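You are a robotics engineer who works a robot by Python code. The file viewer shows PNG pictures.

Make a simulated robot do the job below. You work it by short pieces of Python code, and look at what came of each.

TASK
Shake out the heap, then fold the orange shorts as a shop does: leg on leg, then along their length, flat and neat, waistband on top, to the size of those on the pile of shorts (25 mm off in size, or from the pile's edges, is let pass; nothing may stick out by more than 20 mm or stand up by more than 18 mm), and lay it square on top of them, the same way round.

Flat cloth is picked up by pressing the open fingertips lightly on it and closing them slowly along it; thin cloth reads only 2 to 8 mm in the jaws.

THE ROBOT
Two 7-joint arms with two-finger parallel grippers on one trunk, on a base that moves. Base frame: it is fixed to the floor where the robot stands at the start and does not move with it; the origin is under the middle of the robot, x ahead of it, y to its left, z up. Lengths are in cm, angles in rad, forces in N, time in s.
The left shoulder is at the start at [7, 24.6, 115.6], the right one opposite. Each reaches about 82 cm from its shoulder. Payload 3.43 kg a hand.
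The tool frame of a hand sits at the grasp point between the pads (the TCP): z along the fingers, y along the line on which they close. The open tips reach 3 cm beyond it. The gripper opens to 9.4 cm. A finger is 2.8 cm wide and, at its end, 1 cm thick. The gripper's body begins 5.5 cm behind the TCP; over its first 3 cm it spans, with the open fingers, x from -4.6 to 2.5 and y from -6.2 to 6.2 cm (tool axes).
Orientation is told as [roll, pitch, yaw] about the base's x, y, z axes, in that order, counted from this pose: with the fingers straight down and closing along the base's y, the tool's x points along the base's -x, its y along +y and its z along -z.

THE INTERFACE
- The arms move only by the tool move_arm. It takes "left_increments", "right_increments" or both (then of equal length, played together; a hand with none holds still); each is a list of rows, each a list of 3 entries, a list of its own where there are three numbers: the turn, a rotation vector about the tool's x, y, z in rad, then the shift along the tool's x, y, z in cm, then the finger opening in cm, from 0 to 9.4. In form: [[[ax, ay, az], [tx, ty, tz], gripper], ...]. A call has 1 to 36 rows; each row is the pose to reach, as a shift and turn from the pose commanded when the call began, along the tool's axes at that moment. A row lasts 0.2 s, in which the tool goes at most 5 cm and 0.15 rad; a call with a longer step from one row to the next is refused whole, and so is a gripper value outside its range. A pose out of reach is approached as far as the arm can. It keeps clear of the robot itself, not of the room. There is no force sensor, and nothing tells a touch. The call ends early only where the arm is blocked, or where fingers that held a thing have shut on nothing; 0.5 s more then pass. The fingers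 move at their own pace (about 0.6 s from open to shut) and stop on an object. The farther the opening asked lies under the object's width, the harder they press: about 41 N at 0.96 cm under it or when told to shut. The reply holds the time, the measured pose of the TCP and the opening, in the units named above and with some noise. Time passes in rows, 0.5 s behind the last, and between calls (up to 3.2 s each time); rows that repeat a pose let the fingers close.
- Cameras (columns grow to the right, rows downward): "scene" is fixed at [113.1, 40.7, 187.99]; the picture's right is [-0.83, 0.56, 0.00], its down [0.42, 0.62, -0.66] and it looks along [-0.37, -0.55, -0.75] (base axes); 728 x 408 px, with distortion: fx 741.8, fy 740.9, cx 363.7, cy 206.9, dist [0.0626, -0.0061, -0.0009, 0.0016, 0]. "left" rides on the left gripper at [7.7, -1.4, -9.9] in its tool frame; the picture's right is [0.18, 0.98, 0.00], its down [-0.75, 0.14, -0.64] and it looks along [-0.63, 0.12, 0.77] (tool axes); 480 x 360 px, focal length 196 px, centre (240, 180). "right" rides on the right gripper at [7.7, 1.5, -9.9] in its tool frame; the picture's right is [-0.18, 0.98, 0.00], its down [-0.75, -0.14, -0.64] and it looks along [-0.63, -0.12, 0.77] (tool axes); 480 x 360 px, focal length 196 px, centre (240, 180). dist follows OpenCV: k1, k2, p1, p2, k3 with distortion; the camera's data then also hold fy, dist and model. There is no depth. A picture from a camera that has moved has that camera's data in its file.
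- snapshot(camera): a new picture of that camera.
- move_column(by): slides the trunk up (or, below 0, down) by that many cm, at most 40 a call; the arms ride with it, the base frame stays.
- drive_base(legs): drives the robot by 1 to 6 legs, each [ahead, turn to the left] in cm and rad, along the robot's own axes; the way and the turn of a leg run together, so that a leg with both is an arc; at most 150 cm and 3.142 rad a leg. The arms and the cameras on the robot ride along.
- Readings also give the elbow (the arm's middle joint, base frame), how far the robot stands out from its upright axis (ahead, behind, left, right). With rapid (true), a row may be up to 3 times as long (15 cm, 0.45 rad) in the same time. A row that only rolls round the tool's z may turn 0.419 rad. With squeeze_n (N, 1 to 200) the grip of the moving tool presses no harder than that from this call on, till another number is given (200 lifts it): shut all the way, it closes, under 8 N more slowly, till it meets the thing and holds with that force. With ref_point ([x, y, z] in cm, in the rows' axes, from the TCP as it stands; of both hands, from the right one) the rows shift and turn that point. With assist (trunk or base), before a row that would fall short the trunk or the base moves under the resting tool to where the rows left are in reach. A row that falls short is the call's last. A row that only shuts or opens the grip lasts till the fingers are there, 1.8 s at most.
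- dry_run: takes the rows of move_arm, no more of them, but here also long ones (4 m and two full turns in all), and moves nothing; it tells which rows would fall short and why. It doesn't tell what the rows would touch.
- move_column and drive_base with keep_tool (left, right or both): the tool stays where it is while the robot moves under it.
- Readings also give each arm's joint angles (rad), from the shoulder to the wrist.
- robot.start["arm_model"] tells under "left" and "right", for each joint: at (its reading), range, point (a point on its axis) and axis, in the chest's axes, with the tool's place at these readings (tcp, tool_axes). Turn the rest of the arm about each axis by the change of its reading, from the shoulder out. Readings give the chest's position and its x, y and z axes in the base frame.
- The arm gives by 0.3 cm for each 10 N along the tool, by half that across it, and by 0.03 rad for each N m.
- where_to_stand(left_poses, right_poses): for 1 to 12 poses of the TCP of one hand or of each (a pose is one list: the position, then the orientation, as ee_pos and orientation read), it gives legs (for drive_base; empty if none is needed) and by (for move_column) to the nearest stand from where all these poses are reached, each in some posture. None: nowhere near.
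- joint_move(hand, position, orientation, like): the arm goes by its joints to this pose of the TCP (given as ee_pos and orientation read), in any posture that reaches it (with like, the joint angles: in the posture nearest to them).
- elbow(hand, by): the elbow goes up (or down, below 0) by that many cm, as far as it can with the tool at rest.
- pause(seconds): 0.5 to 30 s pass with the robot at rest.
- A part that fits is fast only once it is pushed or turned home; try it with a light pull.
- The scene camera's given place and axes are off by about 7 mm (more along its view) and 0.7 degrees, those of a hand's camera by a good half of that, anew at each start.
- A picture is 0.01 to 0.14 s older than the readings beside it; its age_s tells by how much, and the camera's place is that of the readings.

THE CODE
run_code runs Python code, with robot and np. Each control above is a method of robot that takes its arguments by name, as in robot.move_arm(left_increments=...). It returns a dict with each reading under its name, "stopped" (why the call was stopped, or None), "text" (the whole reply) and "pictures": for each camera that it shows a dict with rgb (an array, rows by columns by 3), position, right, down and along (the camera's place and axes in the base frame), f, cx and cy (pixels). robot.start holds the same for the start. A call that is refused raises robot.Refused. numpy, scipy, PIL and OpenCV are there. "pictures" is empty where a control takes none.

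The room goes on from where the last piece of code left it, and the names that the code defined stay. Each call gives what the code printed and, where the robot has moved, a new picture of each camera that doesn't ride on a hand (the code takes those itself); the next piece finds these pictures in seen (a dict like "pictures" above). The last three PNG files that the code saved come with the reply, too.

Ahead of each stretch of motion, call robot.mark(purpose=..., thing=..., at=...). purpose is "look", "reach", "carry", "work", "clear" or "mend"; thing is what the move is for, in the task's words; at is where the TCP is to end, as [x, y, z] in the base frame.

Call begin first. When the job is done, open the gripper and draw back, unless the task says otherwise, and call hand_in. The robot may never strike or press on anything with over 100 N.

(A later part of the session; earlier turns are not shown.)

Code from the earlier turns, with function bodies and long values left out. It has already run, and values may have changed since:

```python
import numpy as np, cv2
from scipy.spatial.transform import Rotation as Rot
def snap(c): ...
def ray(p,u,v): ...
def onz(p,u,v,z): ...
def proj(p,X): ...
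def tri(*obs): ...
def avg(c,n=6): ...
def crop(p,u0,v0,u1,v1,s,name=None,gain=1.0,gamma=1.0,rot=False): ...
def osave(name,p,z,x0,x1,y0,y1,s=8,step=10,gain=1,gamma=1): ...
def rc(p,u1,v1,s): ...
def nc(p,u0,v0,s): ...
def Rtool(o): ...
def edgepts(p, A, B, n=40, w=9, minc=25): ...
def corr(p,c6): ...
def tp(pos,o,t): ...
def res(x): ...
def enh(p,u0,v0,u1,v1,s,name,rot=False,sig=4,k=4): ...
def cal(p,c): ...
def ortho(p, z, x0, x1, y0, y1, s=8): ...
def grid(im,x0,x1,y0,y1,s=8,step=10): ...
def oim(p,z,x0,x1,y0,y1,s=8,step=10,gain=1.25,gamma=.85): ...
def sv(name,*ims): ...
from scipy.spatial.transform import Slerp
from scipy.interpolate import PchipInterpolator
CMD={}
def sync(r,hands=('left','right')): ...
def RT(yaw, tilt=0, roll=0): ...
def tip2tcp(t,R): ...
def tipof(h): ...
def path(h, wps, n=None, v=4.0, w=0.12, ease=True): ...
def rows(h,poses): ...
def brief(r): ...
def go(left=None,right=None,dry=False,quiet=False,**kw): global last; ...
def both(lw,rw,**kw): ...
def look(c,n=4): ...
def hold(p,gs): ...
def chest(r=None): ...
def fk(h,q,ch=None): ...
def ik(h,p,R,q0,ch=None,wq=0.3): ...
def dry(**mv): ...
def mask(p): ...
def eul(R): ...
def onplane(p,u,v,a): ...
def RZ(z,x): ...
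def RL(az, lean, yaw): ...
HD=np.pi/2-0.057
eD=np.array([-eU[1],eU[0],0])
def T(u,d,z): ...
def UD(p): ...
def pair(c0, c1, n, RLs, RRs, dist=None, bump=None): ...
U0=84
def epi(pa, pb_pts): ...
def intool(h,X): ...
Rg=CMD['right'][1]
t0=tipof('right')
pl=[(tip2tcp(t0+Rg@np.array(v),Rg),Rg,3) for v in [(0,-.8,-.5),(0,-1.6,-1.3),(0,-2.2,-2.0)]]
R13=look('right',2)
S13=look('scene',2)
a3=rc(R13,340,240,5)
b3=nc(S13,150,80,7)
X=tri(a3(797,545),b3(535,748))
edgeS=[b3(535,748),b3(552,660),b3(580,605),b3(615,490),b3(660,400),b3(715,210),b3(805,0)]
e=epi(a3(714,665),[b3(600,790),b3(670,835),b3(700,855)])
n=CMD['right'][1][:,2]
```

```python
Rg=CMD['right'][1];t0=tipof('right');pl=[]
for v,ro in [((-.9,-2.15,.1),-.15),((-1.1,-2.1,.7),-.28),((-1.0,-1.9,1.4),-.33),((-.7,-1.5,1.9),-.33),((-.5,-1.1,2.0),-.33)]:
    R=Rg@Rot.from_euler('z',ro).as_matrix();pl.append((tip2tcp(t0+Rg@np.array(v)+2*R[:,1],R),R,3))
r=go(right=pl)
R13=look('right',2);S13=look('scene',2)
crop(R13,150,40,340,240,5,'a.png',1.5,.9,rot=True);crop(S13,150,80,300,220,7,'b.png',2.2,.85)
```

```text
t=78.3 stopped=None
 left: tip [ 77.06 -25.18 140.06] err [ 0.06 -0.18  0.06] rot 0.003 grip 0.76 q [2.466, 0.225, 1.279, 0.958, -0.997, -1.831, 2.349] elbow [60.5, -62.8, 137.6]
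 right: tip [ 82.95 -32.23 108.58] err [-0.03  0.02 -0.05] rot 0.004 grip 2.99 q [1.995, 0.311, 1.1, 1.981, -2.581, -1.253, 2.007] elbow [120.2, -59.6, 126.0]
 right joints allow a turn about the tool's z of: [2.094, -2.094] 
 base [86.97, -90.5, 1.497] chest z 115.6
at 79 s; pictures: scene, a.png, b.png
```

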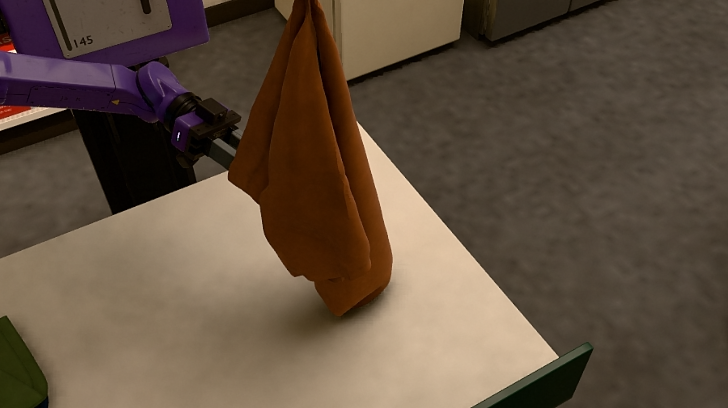

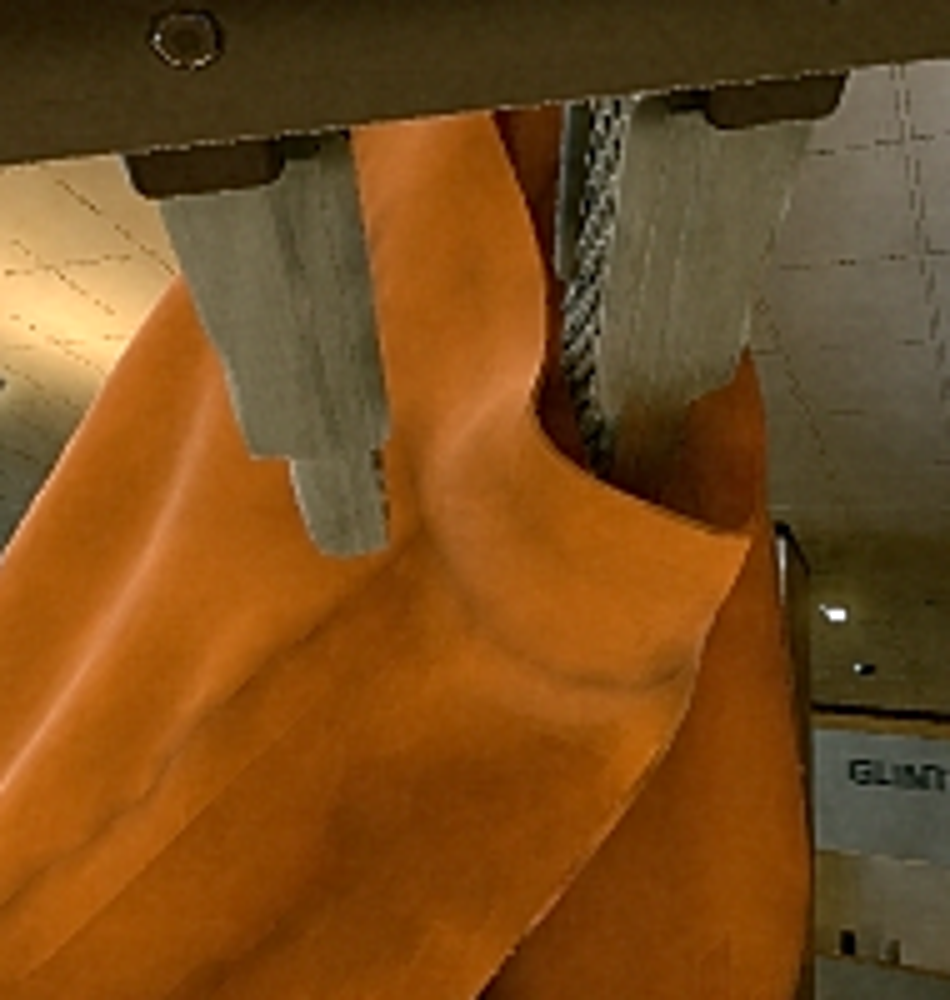

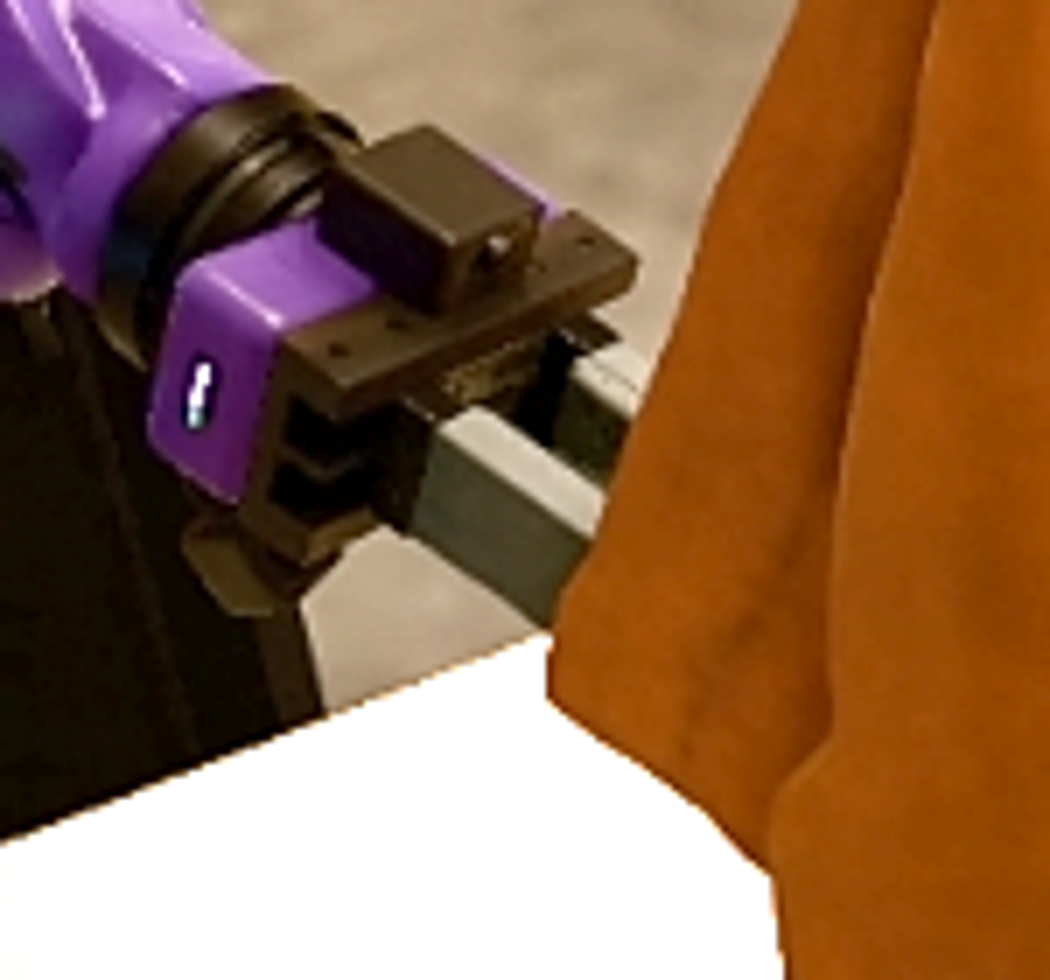

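```python
Rg=CMD['right'][1];t0=tipof('right')
pl=[(tip2tcp(t0+Rg@np.array(v),Rg),Rg,g) for v,g in [((.3,-.1,.15),2.4),((.55,-.3,.3),1.6),((.65,-.5,.4),.7),((.65,-.6,.4),0),((.65,-.6,.4),0),((.65,-.6,.4),0)]]
r=go(right=pl)
R13=look('right',2);S13=look('scene',2)
crop(R13,150,40,340,240,5,'a.png',1.5,.9,rot=True);crop(S13,150,80,300,220,7,'b.png',2.2,.85)
```

```text
t=80.6 stopped=None
 left: tip [ 77.05 -25.17 140.05] err [ 0.05 -0.17  0.05] rot 0.003 grip 0.76 q [2.466, 0.225, 1.279, 0.958, -0.997, -1.831, 2.349] elbow [60.5, -62.8, 137.6]
 right: tip [ 83.57 -31.65 108.08] err [-0.03  0.03 -0.07] rot 0.003 grip 0.22 q [1.986, 0.325, 1.086, 1.972, -2.609, -1.23, 2.007] elbow [120.6, -59.6, 125.8]
 right joints allow a turn about the tool's z of: [2.094, -2.094] 
 base [86.97, -90.5, 1.497] chest z 115.6
at 81 s; pictures: scene, a.png, b.png
```

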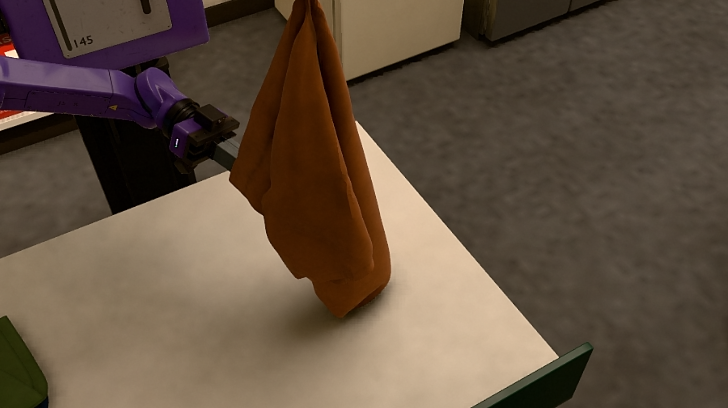

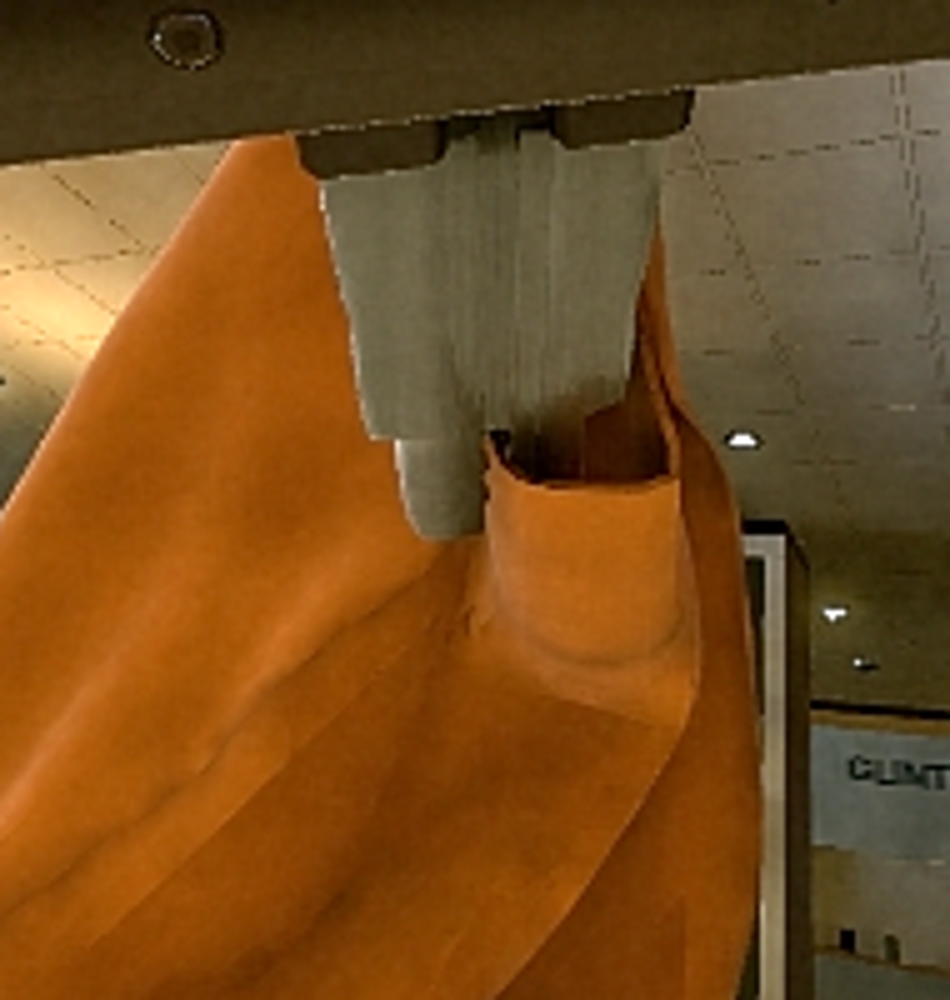

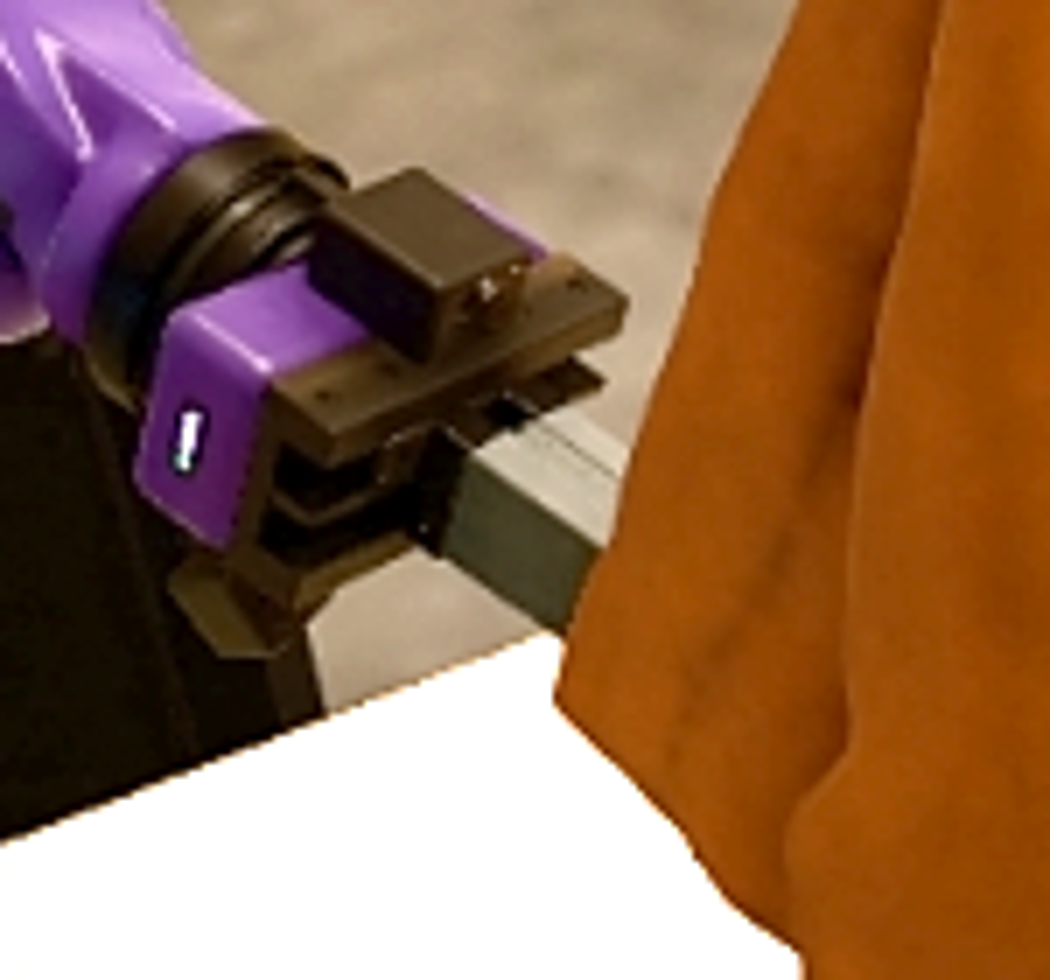

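```python
def pair2(keys,n,dmax=None):
    # keys: list of (t, left tip, left R, right tip, right R)
    ts=[0]+[k[0] for k in keys]
    A=np.array([tipof('left')]+[k[1] for k in keys],float);B=np.array([tipof('right')]+[k[3] for k in keys],float)
    sl=Slerp(ts,Rot.from_matrix([CMD['left'][1]]+[k[2] for k in keys]));sr=Slerp(ts,Rot.from_matrix([CMD['right'][1]]+[k[4] for k in keys]))
    vv=np.ones(n);vv[0]=.55;vv[-1]=.35;vv[-2]=.75;u=np.clip(np.cumsum(vv)/vv.sum()*ts[-1],0,ts[-1])
    a=PchipInterpolator(ts,A)(u);b=PchipInterpolator(ts,B)(u);L=[];Rr=[];ds=[]
    for i,t in enumerate(u):
        v=b[i]-a[i];l=np.linalg.norm(v)
        if dmax and l>dmax: a[i]+=v/l*(l-dmax)/2;b[i]-=v/l*(l-dmax)/2
        ds.append(np.linalg.norm(b[i]-a[i]))
        P=sl(t).as_matrix();Q=sr(t).as_matrix()
        L.append((tip2tcp(a[i],P),P,CMD['left'][2]));Rr.append((tip2tcp(b[i],Q),Q,CMD['right'][2]))
    return dict(left=L,right=Rr)
def steps(h,pl):
    ps=[CMD[h]]+list(pl)
    return round(max(np.linalg.norm(b[0]-a[0]) for a,b in zip(ps,ps[1:])),2),round(max(Rot.from_matrix(a[1].T@b[1]).magnitude() for a,b in zip(ps,ps[1:])),3)
print(np.linalg.norm(tipof('left')-tipof('right')))
Rl=RT(0.6,1.1)
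mv=pair2([(0.25,[73,-29,139],RL(HD,.85,2.2),[94,-33,119],RL(HD+.35,1.0,2.9)),
          (0.5,[69,-32,134],RL(HD-.2,.8,1.7),[99,-32,133],RL(HD+.3,.85,3.65)),
          (0.75,[74,-35,121],RL(HD-.5,.9,1.15),[97,-29,139],RL(HD+.2,.9,4.45)),
          (1,[85,-34,110],Rl,[94,-27,140],RL(HD+.2,.95,5.2))],28,32.3)
print(steps('left',mv['left']),steps('right',mv['right']));dry(**mv)
```

```text
33.21907598822577
(np.float64(2.47), 0.081) (np.float64(2.63), 0.126)
every row is in reach
at 81 s; pictures: scene
```

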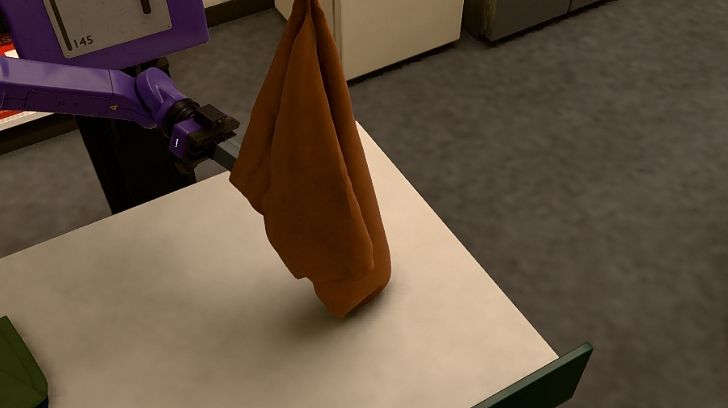

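```python
e=mv['left'][-1]
mv['left']+=hold(e,[2.5,5])+[(e[0]-k*Rl[:,2],Rl,g) for k,g in ((1.5,7),(4.5,7),(7.5,7),(9.5,7))]
mv['right']+=[mv['right'][-1]]*6
if dry(**mv):
    robot.mark(purpose='mend',thing='orange shorts (grip the other side seam of the waistband)',at=mv['left'][-1][0].round(1).tolist())
    r=go(**mv)
    for i in range(20): snap('scene')
    L14=look('left',3);S14=look('scene',3)
    crop(L14,0,0,480,360,2.5,'a.png',1.5,.85,rot=True);crop(S14,0,0,400,408,2.6,'b.png',2.0,.85)
```

```text
every row is in reach
t=89.2 stopped=None
 left: tip [ 78.06 -38.95 114.4 ] err [ 0.04 -0.17  0.08] rot 0.004 grip 6.95 q [1.843, 1.34, 1.573, 2.236, -1.19, -0.74, 0.218] elbow [36.0, -70.6, 118.1]
 right: tip [ 94.   -26.94 139.91] err [-0.01  0.07 -0.09] rot 0.005 grip 0.22 q [2.44, 0.215, 1.367, 1.028, -0.972, -1.45, -2.414] elbow [116.6, -66.6, 137.2]
 left joints allow a turn about the tool's z of: [3.142, -2.793]
 right joints allow a turn about the tool's z of: [6.109, -0.698] 
 base [86.97, -90.5, 1.497] chest z 115.51
at 90 s; pictures: scene, a.png, b.png
```

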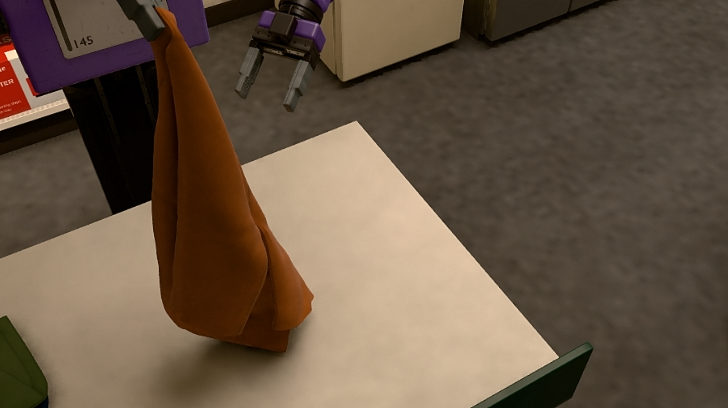

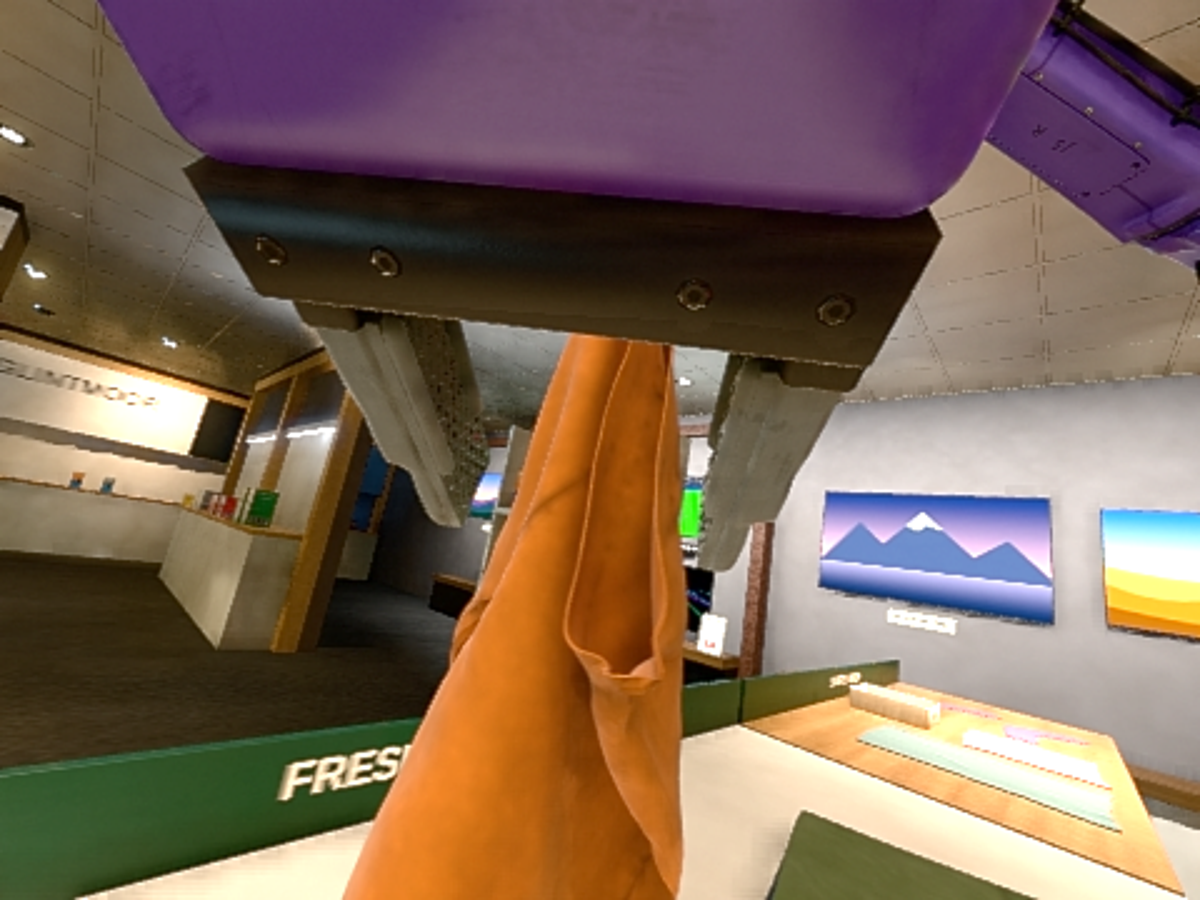

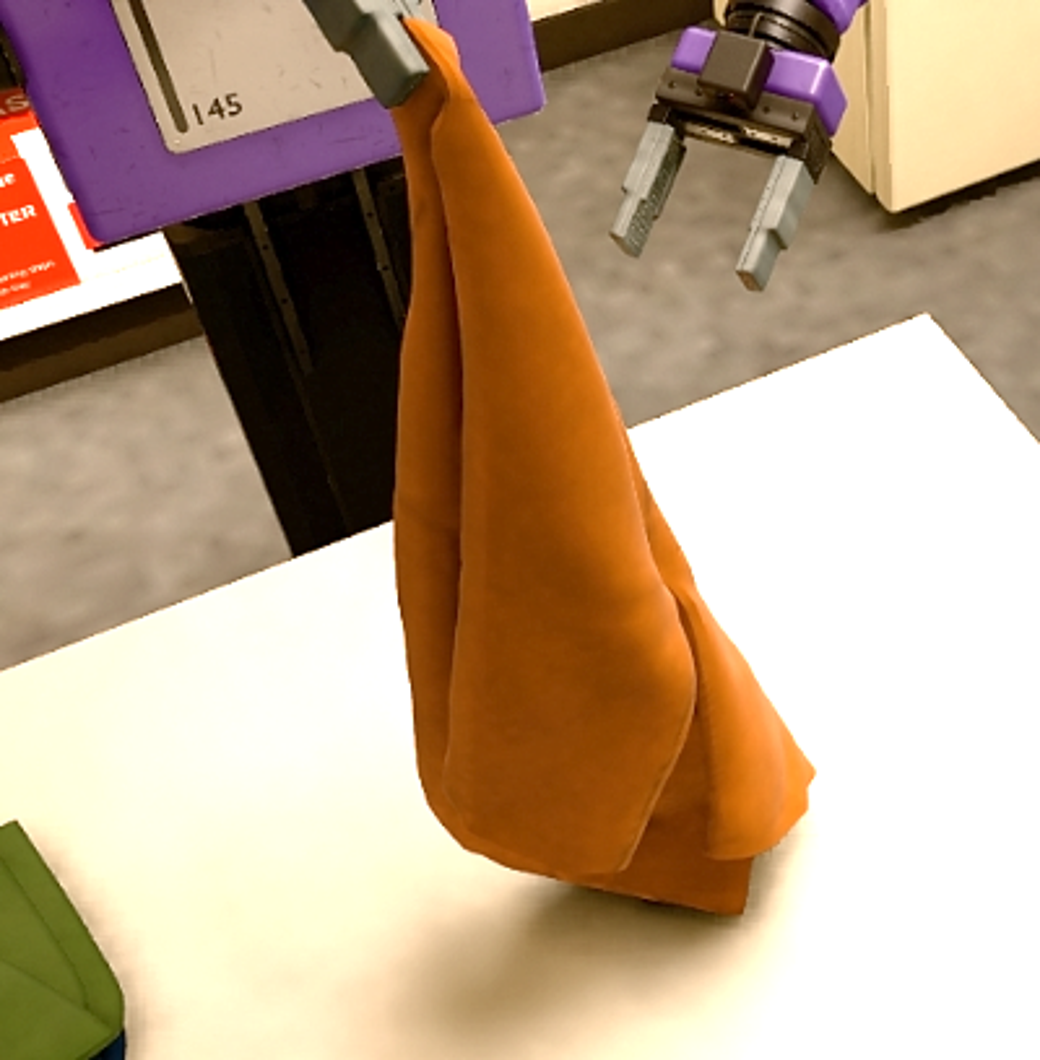

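```python
for i in range(10): snap('scene')
L14=look('left',6);S14=look('scene',3)
crop(L14,185,0,305,230,5,'a.png',1.3,.95,rot=True);enh(L14,185,0,305,230,5,'b.png',True,3,4)
G=tipof('right');o,d=ray(L14,480-630/2.5,360-688/2.5)
for k in range(18,36,2):
    X=o+k*d;print(k,X.round(1),round(np.linalg.norm(X-G),1),proj(S14,X)[0].round(0))
```

```text
18 [ 81.1 -39.3 109.2] 35.6 [249. 133.]
20 [ 82.7 -38.2 108.7] 35.1 [243. 144.]
22 [ 84.4 -37.2 108.3] 34.7 [237. 154.]
24 [ 86.  -36.1 107.8] 34.4 [231. 164.]
26 [ 87.6 -35.  107.4] 34.2 [225. 175.]
28 [ 89.2 -33.9 107. ] 34.1 [219. 186.]
30 [ 90.9 -32.9 106.5] 34.1 [212. 197.]
32 [ 92.5 -31.8 106.1] 34.3 [206. 208.]
34 [ 94.1 -30.7 105.6] 34.6 [199. 219.]
at 94 s; pictures: a.png, b.png
```

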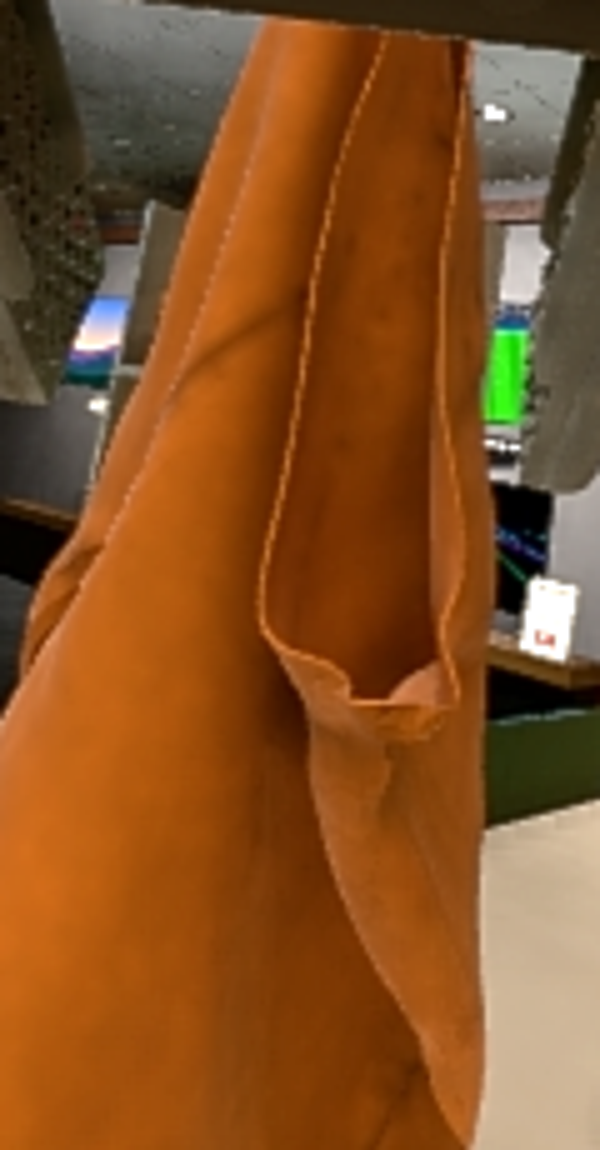

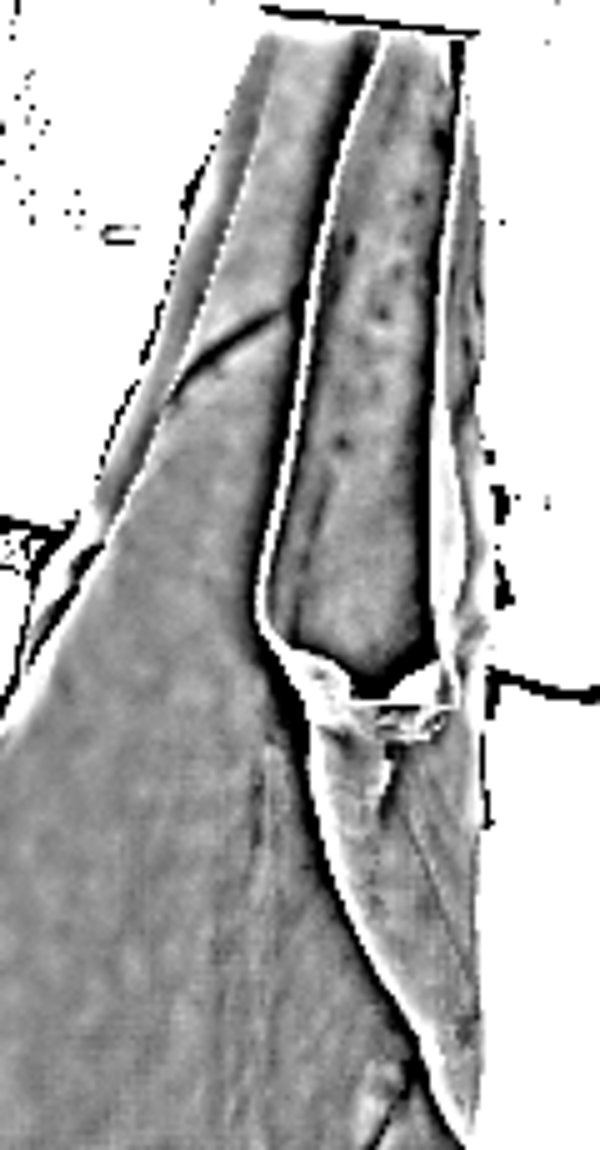

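```python
Rl=RT(0.42,1.35)
pl=path('left',[([81.5,-37.6,109.3],Rl,7.5)],v=2.5,w=.1)
if dry(left=pl):
    r=go(left=pl)
    L15=look('left',4);S15=look('scene',3)
    crop(L15,160,0,330,230,5,'a.png',1.3,.95,rot=True);crop(S15,120,40,340,380,3,'b.png',2.0,.85)
```

```text
every row is in reach
t=95.0 stopped=None
 left: tip [ 81.46 -37.69 109.38] err [-0.04 -0.09  0.07] rot 0.002 grip 7.34 q [1.45, 1.283, 1.66, 2.143, -0.754, -0.351, -0.705] elbow [36.7, -68.8, 114.5]
 right: tip [ 93.98 -26.94 139.91] err [-0.04  0.06 -0.09] rot 0.006 grip 0.22 q [2.44, 0.213, 1.367, 1.028, -0.972, -1.45, -2.414] elbow [116.6, -66.6, 137.2]
 left joints allow a turn about the tool's z of: [2.618, -5.236] 
 base [86.97, -90.5, 1.497] chest z 115.51
at 95 s; pictures: scene, a.png, b.png
```

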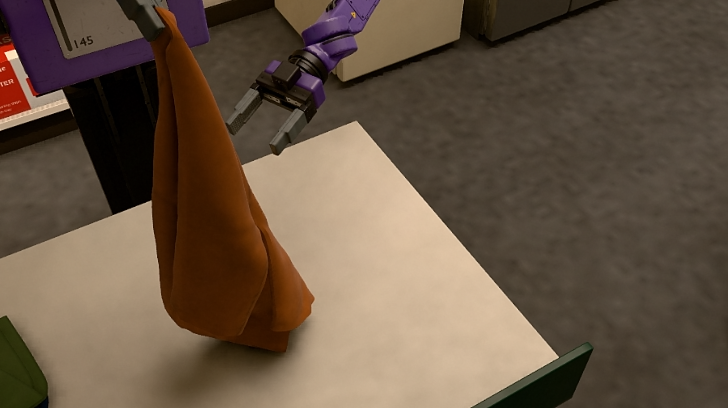

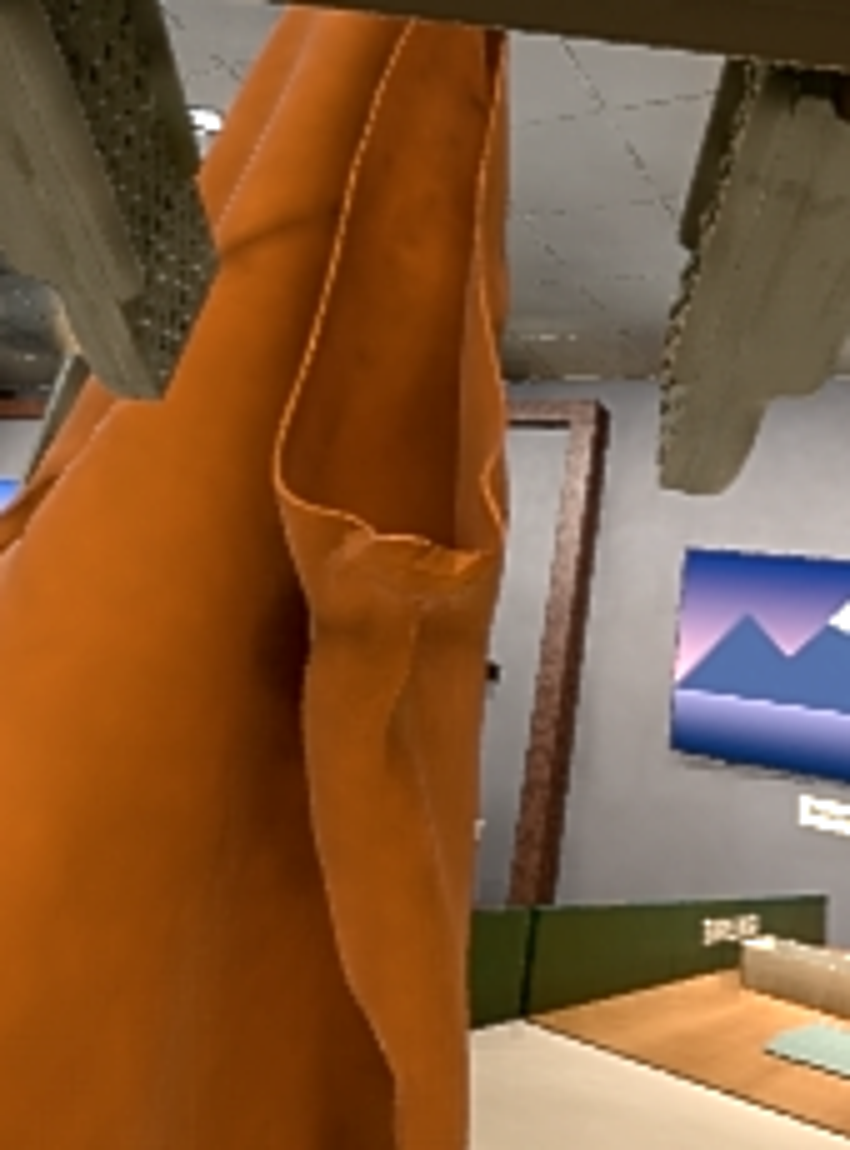

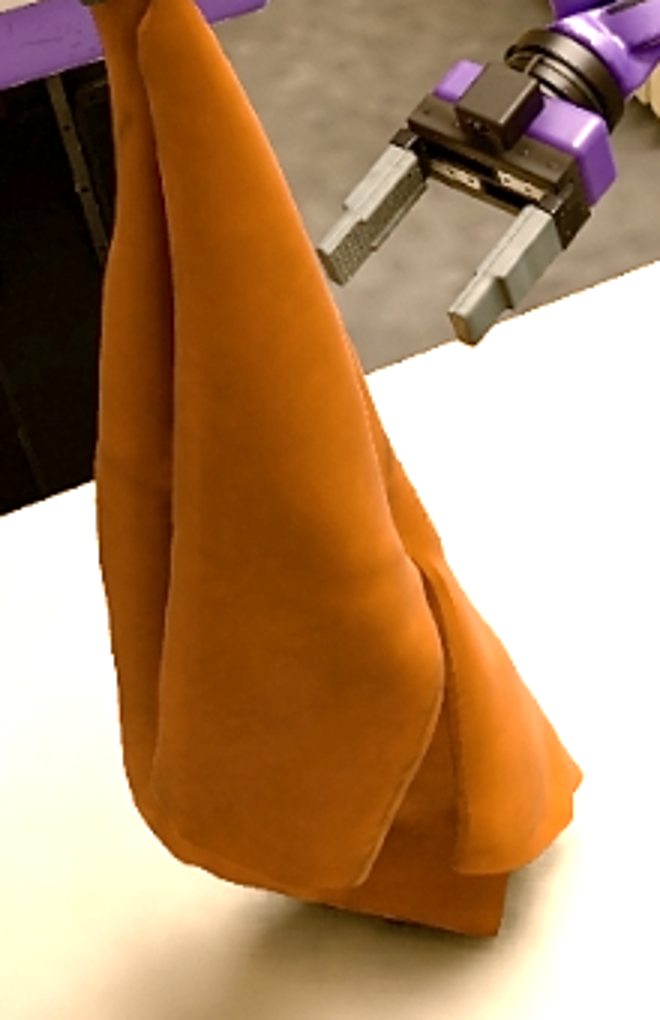

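```python
a=rc(L14,305,230,5);b=rc(L15,330,230,5)
for nm,p,q in [('left bend',(263,625),(278,480)),('kink',(350,700),(375,535)),('right',(456,700),(500,545)),('right kink',(443,635),(486,480)),('seam',(385,800),(392,720)),('under',(418,1040),(393,1070)),('cseam',(305,305),(338,215))]:
    X=tri(a(*p),b(*q));print(nm,X,intool('left',X[0]))
```

```text
left bend (array([ 86.61, -31.38, 108.93]), [0.13, 0.13]) [-1.22  3.6   7.11]
kink (array([ 86.67, -34.28, 107.93]), [0.23, 0.23]) [0.01 0.92 6.23]
right (array([ 88.35, -36.22, 108.32]), [0.15, 0.15]) [-0.54 -1.53  6.87]
right kink (array([ 88.27, -35.68, 109.67]), [0.15, 0.15]) [-1.89 -1.01  6.71]
seam (array([ 91.05, -32.9 , 104.68]), [0.14, 0.14]) [ 2.18  0.4  11.39]
under (array([ 95.55, -32.23,  97.38]), [0.19, 0.19]) [ 8.34 -0.83 17.26]
cseam (array([ 89.84, -28.26, 117.99]), [0.02, 0.02]) [-10.98   5.13   9.24]
at 95 s; pictures: none, as the robot has not moved
```

```python
Rg=CMD['left'][1];t0=tipof('left')
R2_=RT(0.45,1.2)
pl=path('left',[(t0+Rg@np.array([-.9,1.0,5]),RT(0.44,1.25),7.2),(t0+Rg@np.array([-.5,1.0,10.3]),R2_,7.2)],v=2.5,w=.1)
pl+=hold(pl[-1],[6,4.8,3.6,2.4,1.2,0,0,0])
if dry(left=pl):
    r=go(left=pl)
    L16=look('left',3)
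    crop(L16,130,0,360,230,5,'a.png',1.3,.95,rot=True)
```

```text
every row is in reach
t=99.6 stopped=None
 left: tip [ 90.4  -32.69 107.61] err [ 0.03 -0.15  0.08] rot 0.001 grip 0.72 q [1.733, 0.881, 1.384, 1.906, -1.297, -0.326, -0.042] elbow [43.8, -59.8, 118.5]
 right: tip [ 94.   -26.94 139.91] err [-0.02  0.06 -0.09] rot 0.006 grip 0.22 q [2.44, 0.218, 1.365, 1.037, -0.976, -1.447, -2.41] elbow [116.7, -66.7, 137.4]
 left joints allow a turn about the tool's z of: [2.967, -5.236] 
 base [86.97, -90.5, 1.497] chest z 115.68
at 100 s; pictures: scene, a.png
```

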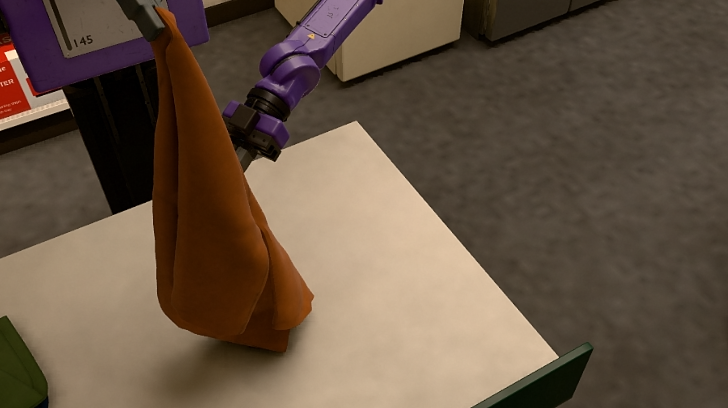

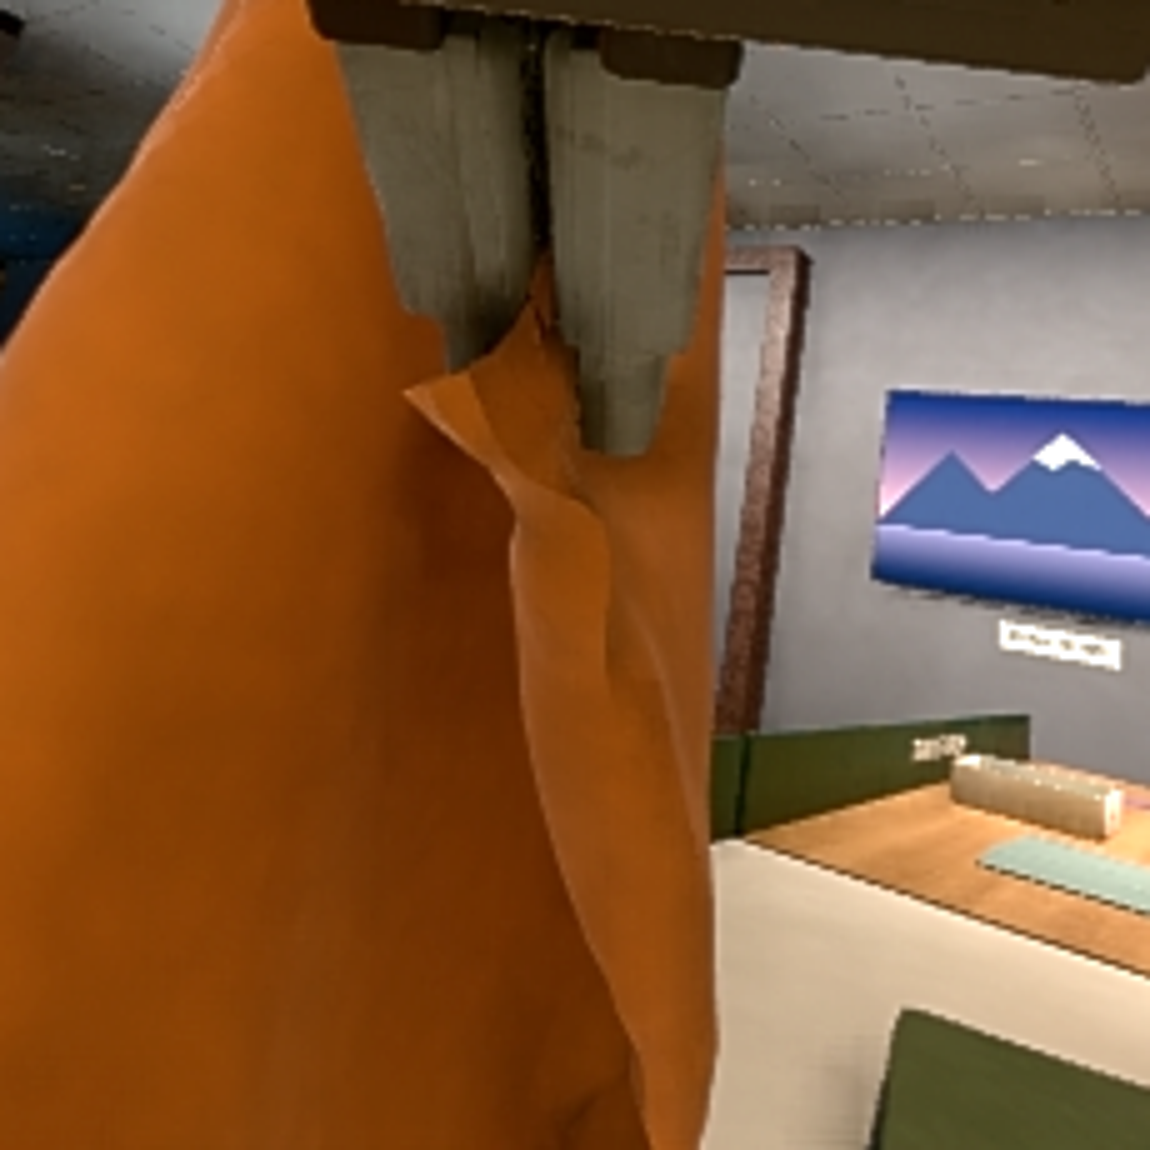

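```python
RLh=RL(HD,.65,0.35);RRh=RL(HD,.65,4.3)
mv=pair(T(U0-16.8,17,138),T(U0+16.8,17,138),14,RLh,RRh,dist=2.0,bump=[0,0,4])
print(steps('left',mv['left']),steps('right',mv['right']))
if dry(**mv):
    robot.mark(purpose='work',thing='orange shorts (spread and shake out)',at=mv['right'][-1][0].round(1).tolist())
    r=go(**mv)
    R17=look('right',1);L17=look('left',1)
    crop(R17,0,0,480,360,2,'a.png',1.3,.85,rot=True);crop(L17,0,0,480,360,2,'b.png',1.3,.85,rot=True)
```

```text
(np.float64(3.72), 0.084) (np.float64(2.26), 0.071)
every row is in reach
t=103.1 stopped=None
 left: tip [ 68.37 -44.25 138.1 ] err [ 0.23 -0.28  0.09] rot 0.005 grip 0.72 q [2.716, 0.82, 1.415, 1.642, -0.457, -2.194, 0.445] elbow [44.3, -70.9, 135.3]
 right: tip [101.42 -45.9  137.97] err [-0.23 -0.03 -0.04] rot 0.015 grip 0.22 q [2.744, 0.557, 1.356, 1.546, -0.464, -1.998, -1.171] elbow [125.5, -75.7, 139.4]
 left joints allow a turn about the tool's z of: [4.014, -2.618]
 right joints allow a turn about the tool's z of: [4.363, -2.443] 
 base [86.97, -90.5, 1.497] chest z 115.56
at 103 s; pictures: scene, a.png, b.png
```

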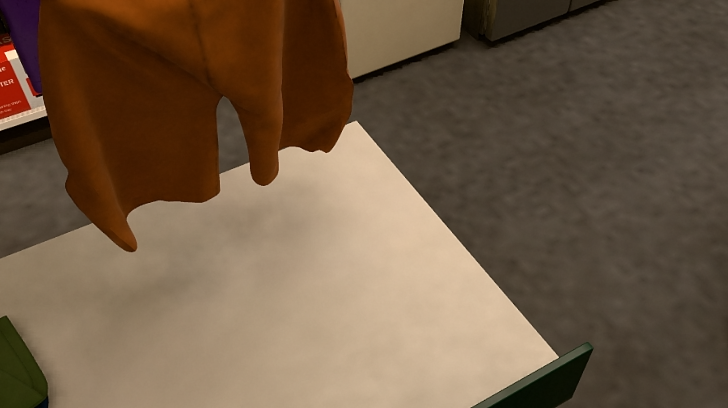

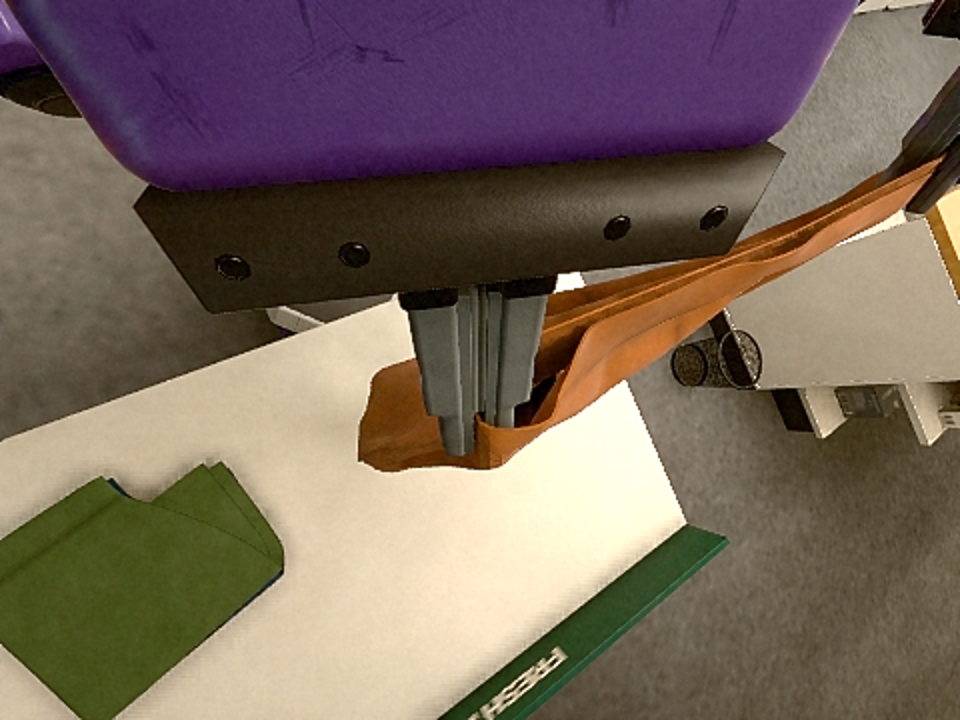

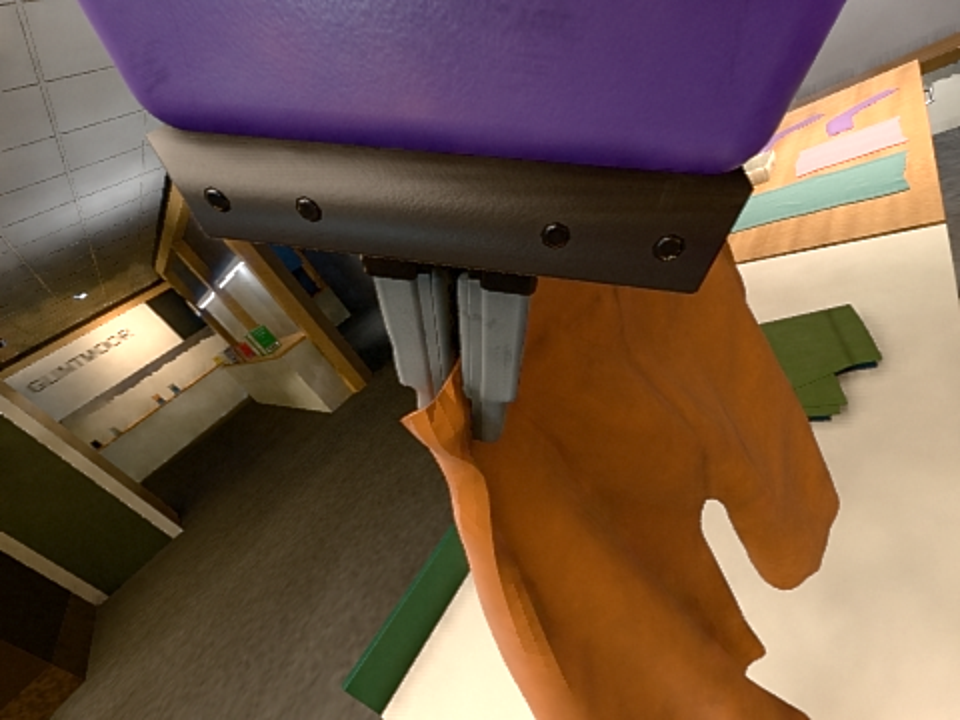

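```python
R17=look('right',6)
a0=T(U0-16.45,17,138);b0=T(U0+16.45,17,138)
off=[(0,0),(1.5,4),(-1.5,-5),(-1.5,-5),(2,5),(-1.5,-5),(-1.5,-5),(2,5),(-1,-4),(0,-2),(0,-2)]
mv=dict(left=[(tip2tcp(a0+d*eD+[0,0,z],RLh),RLh,0) for d,z in off],right=[(tip2tcp(b0+d*eD+[0,0,z],RRh),RRh,0) for d,z in off])
if dry(**mv):
    r=go(**mv,rapid=True)
    for i in range(15): snap('scene')
    S18=look('scene',1);L18=look('left',1)
    crop(S18,0,0,400,320,3,'a.png',2.0,.85);crop(L18,0,0,480,360,2,'b.png',1.3,.85,rot=True)
    sv('c.png',oim(R17,82.6,115,165,-65,-15,18,5,2,.8))
```

```text
every row is in reach
t=109.9 stopped=None
 left: tip [ 68.56 -44.35 136.1 ] err [ 0.09 -0.35  0.1 ] rot 0.005 grip 0.72 q [2.707, 0.853, 1.4, 1.719, -0.49, -2.152, 0.457] elbow [43.6, -70.9, 134.6]
 right: tip [101.15 -45.99 135.92] err [-0.16 -0.14 -0.09] rot 0.010 grip 0.22 q [2.686, 0.59, 1.407, 1.627, -0.515, -2.0, -1.114] elbow [126.4, -74.8, 138.4]
 left joints allow a turn about the tool's z of: [4.014, -2.618]
 right joints allow a turn about the tool's z of: [4.363, -2.443] 
 base [86.97, -90.5, 1.497] chest z 115.56
at 111 s; pictures: scene, a.png, b.png, c.png
```

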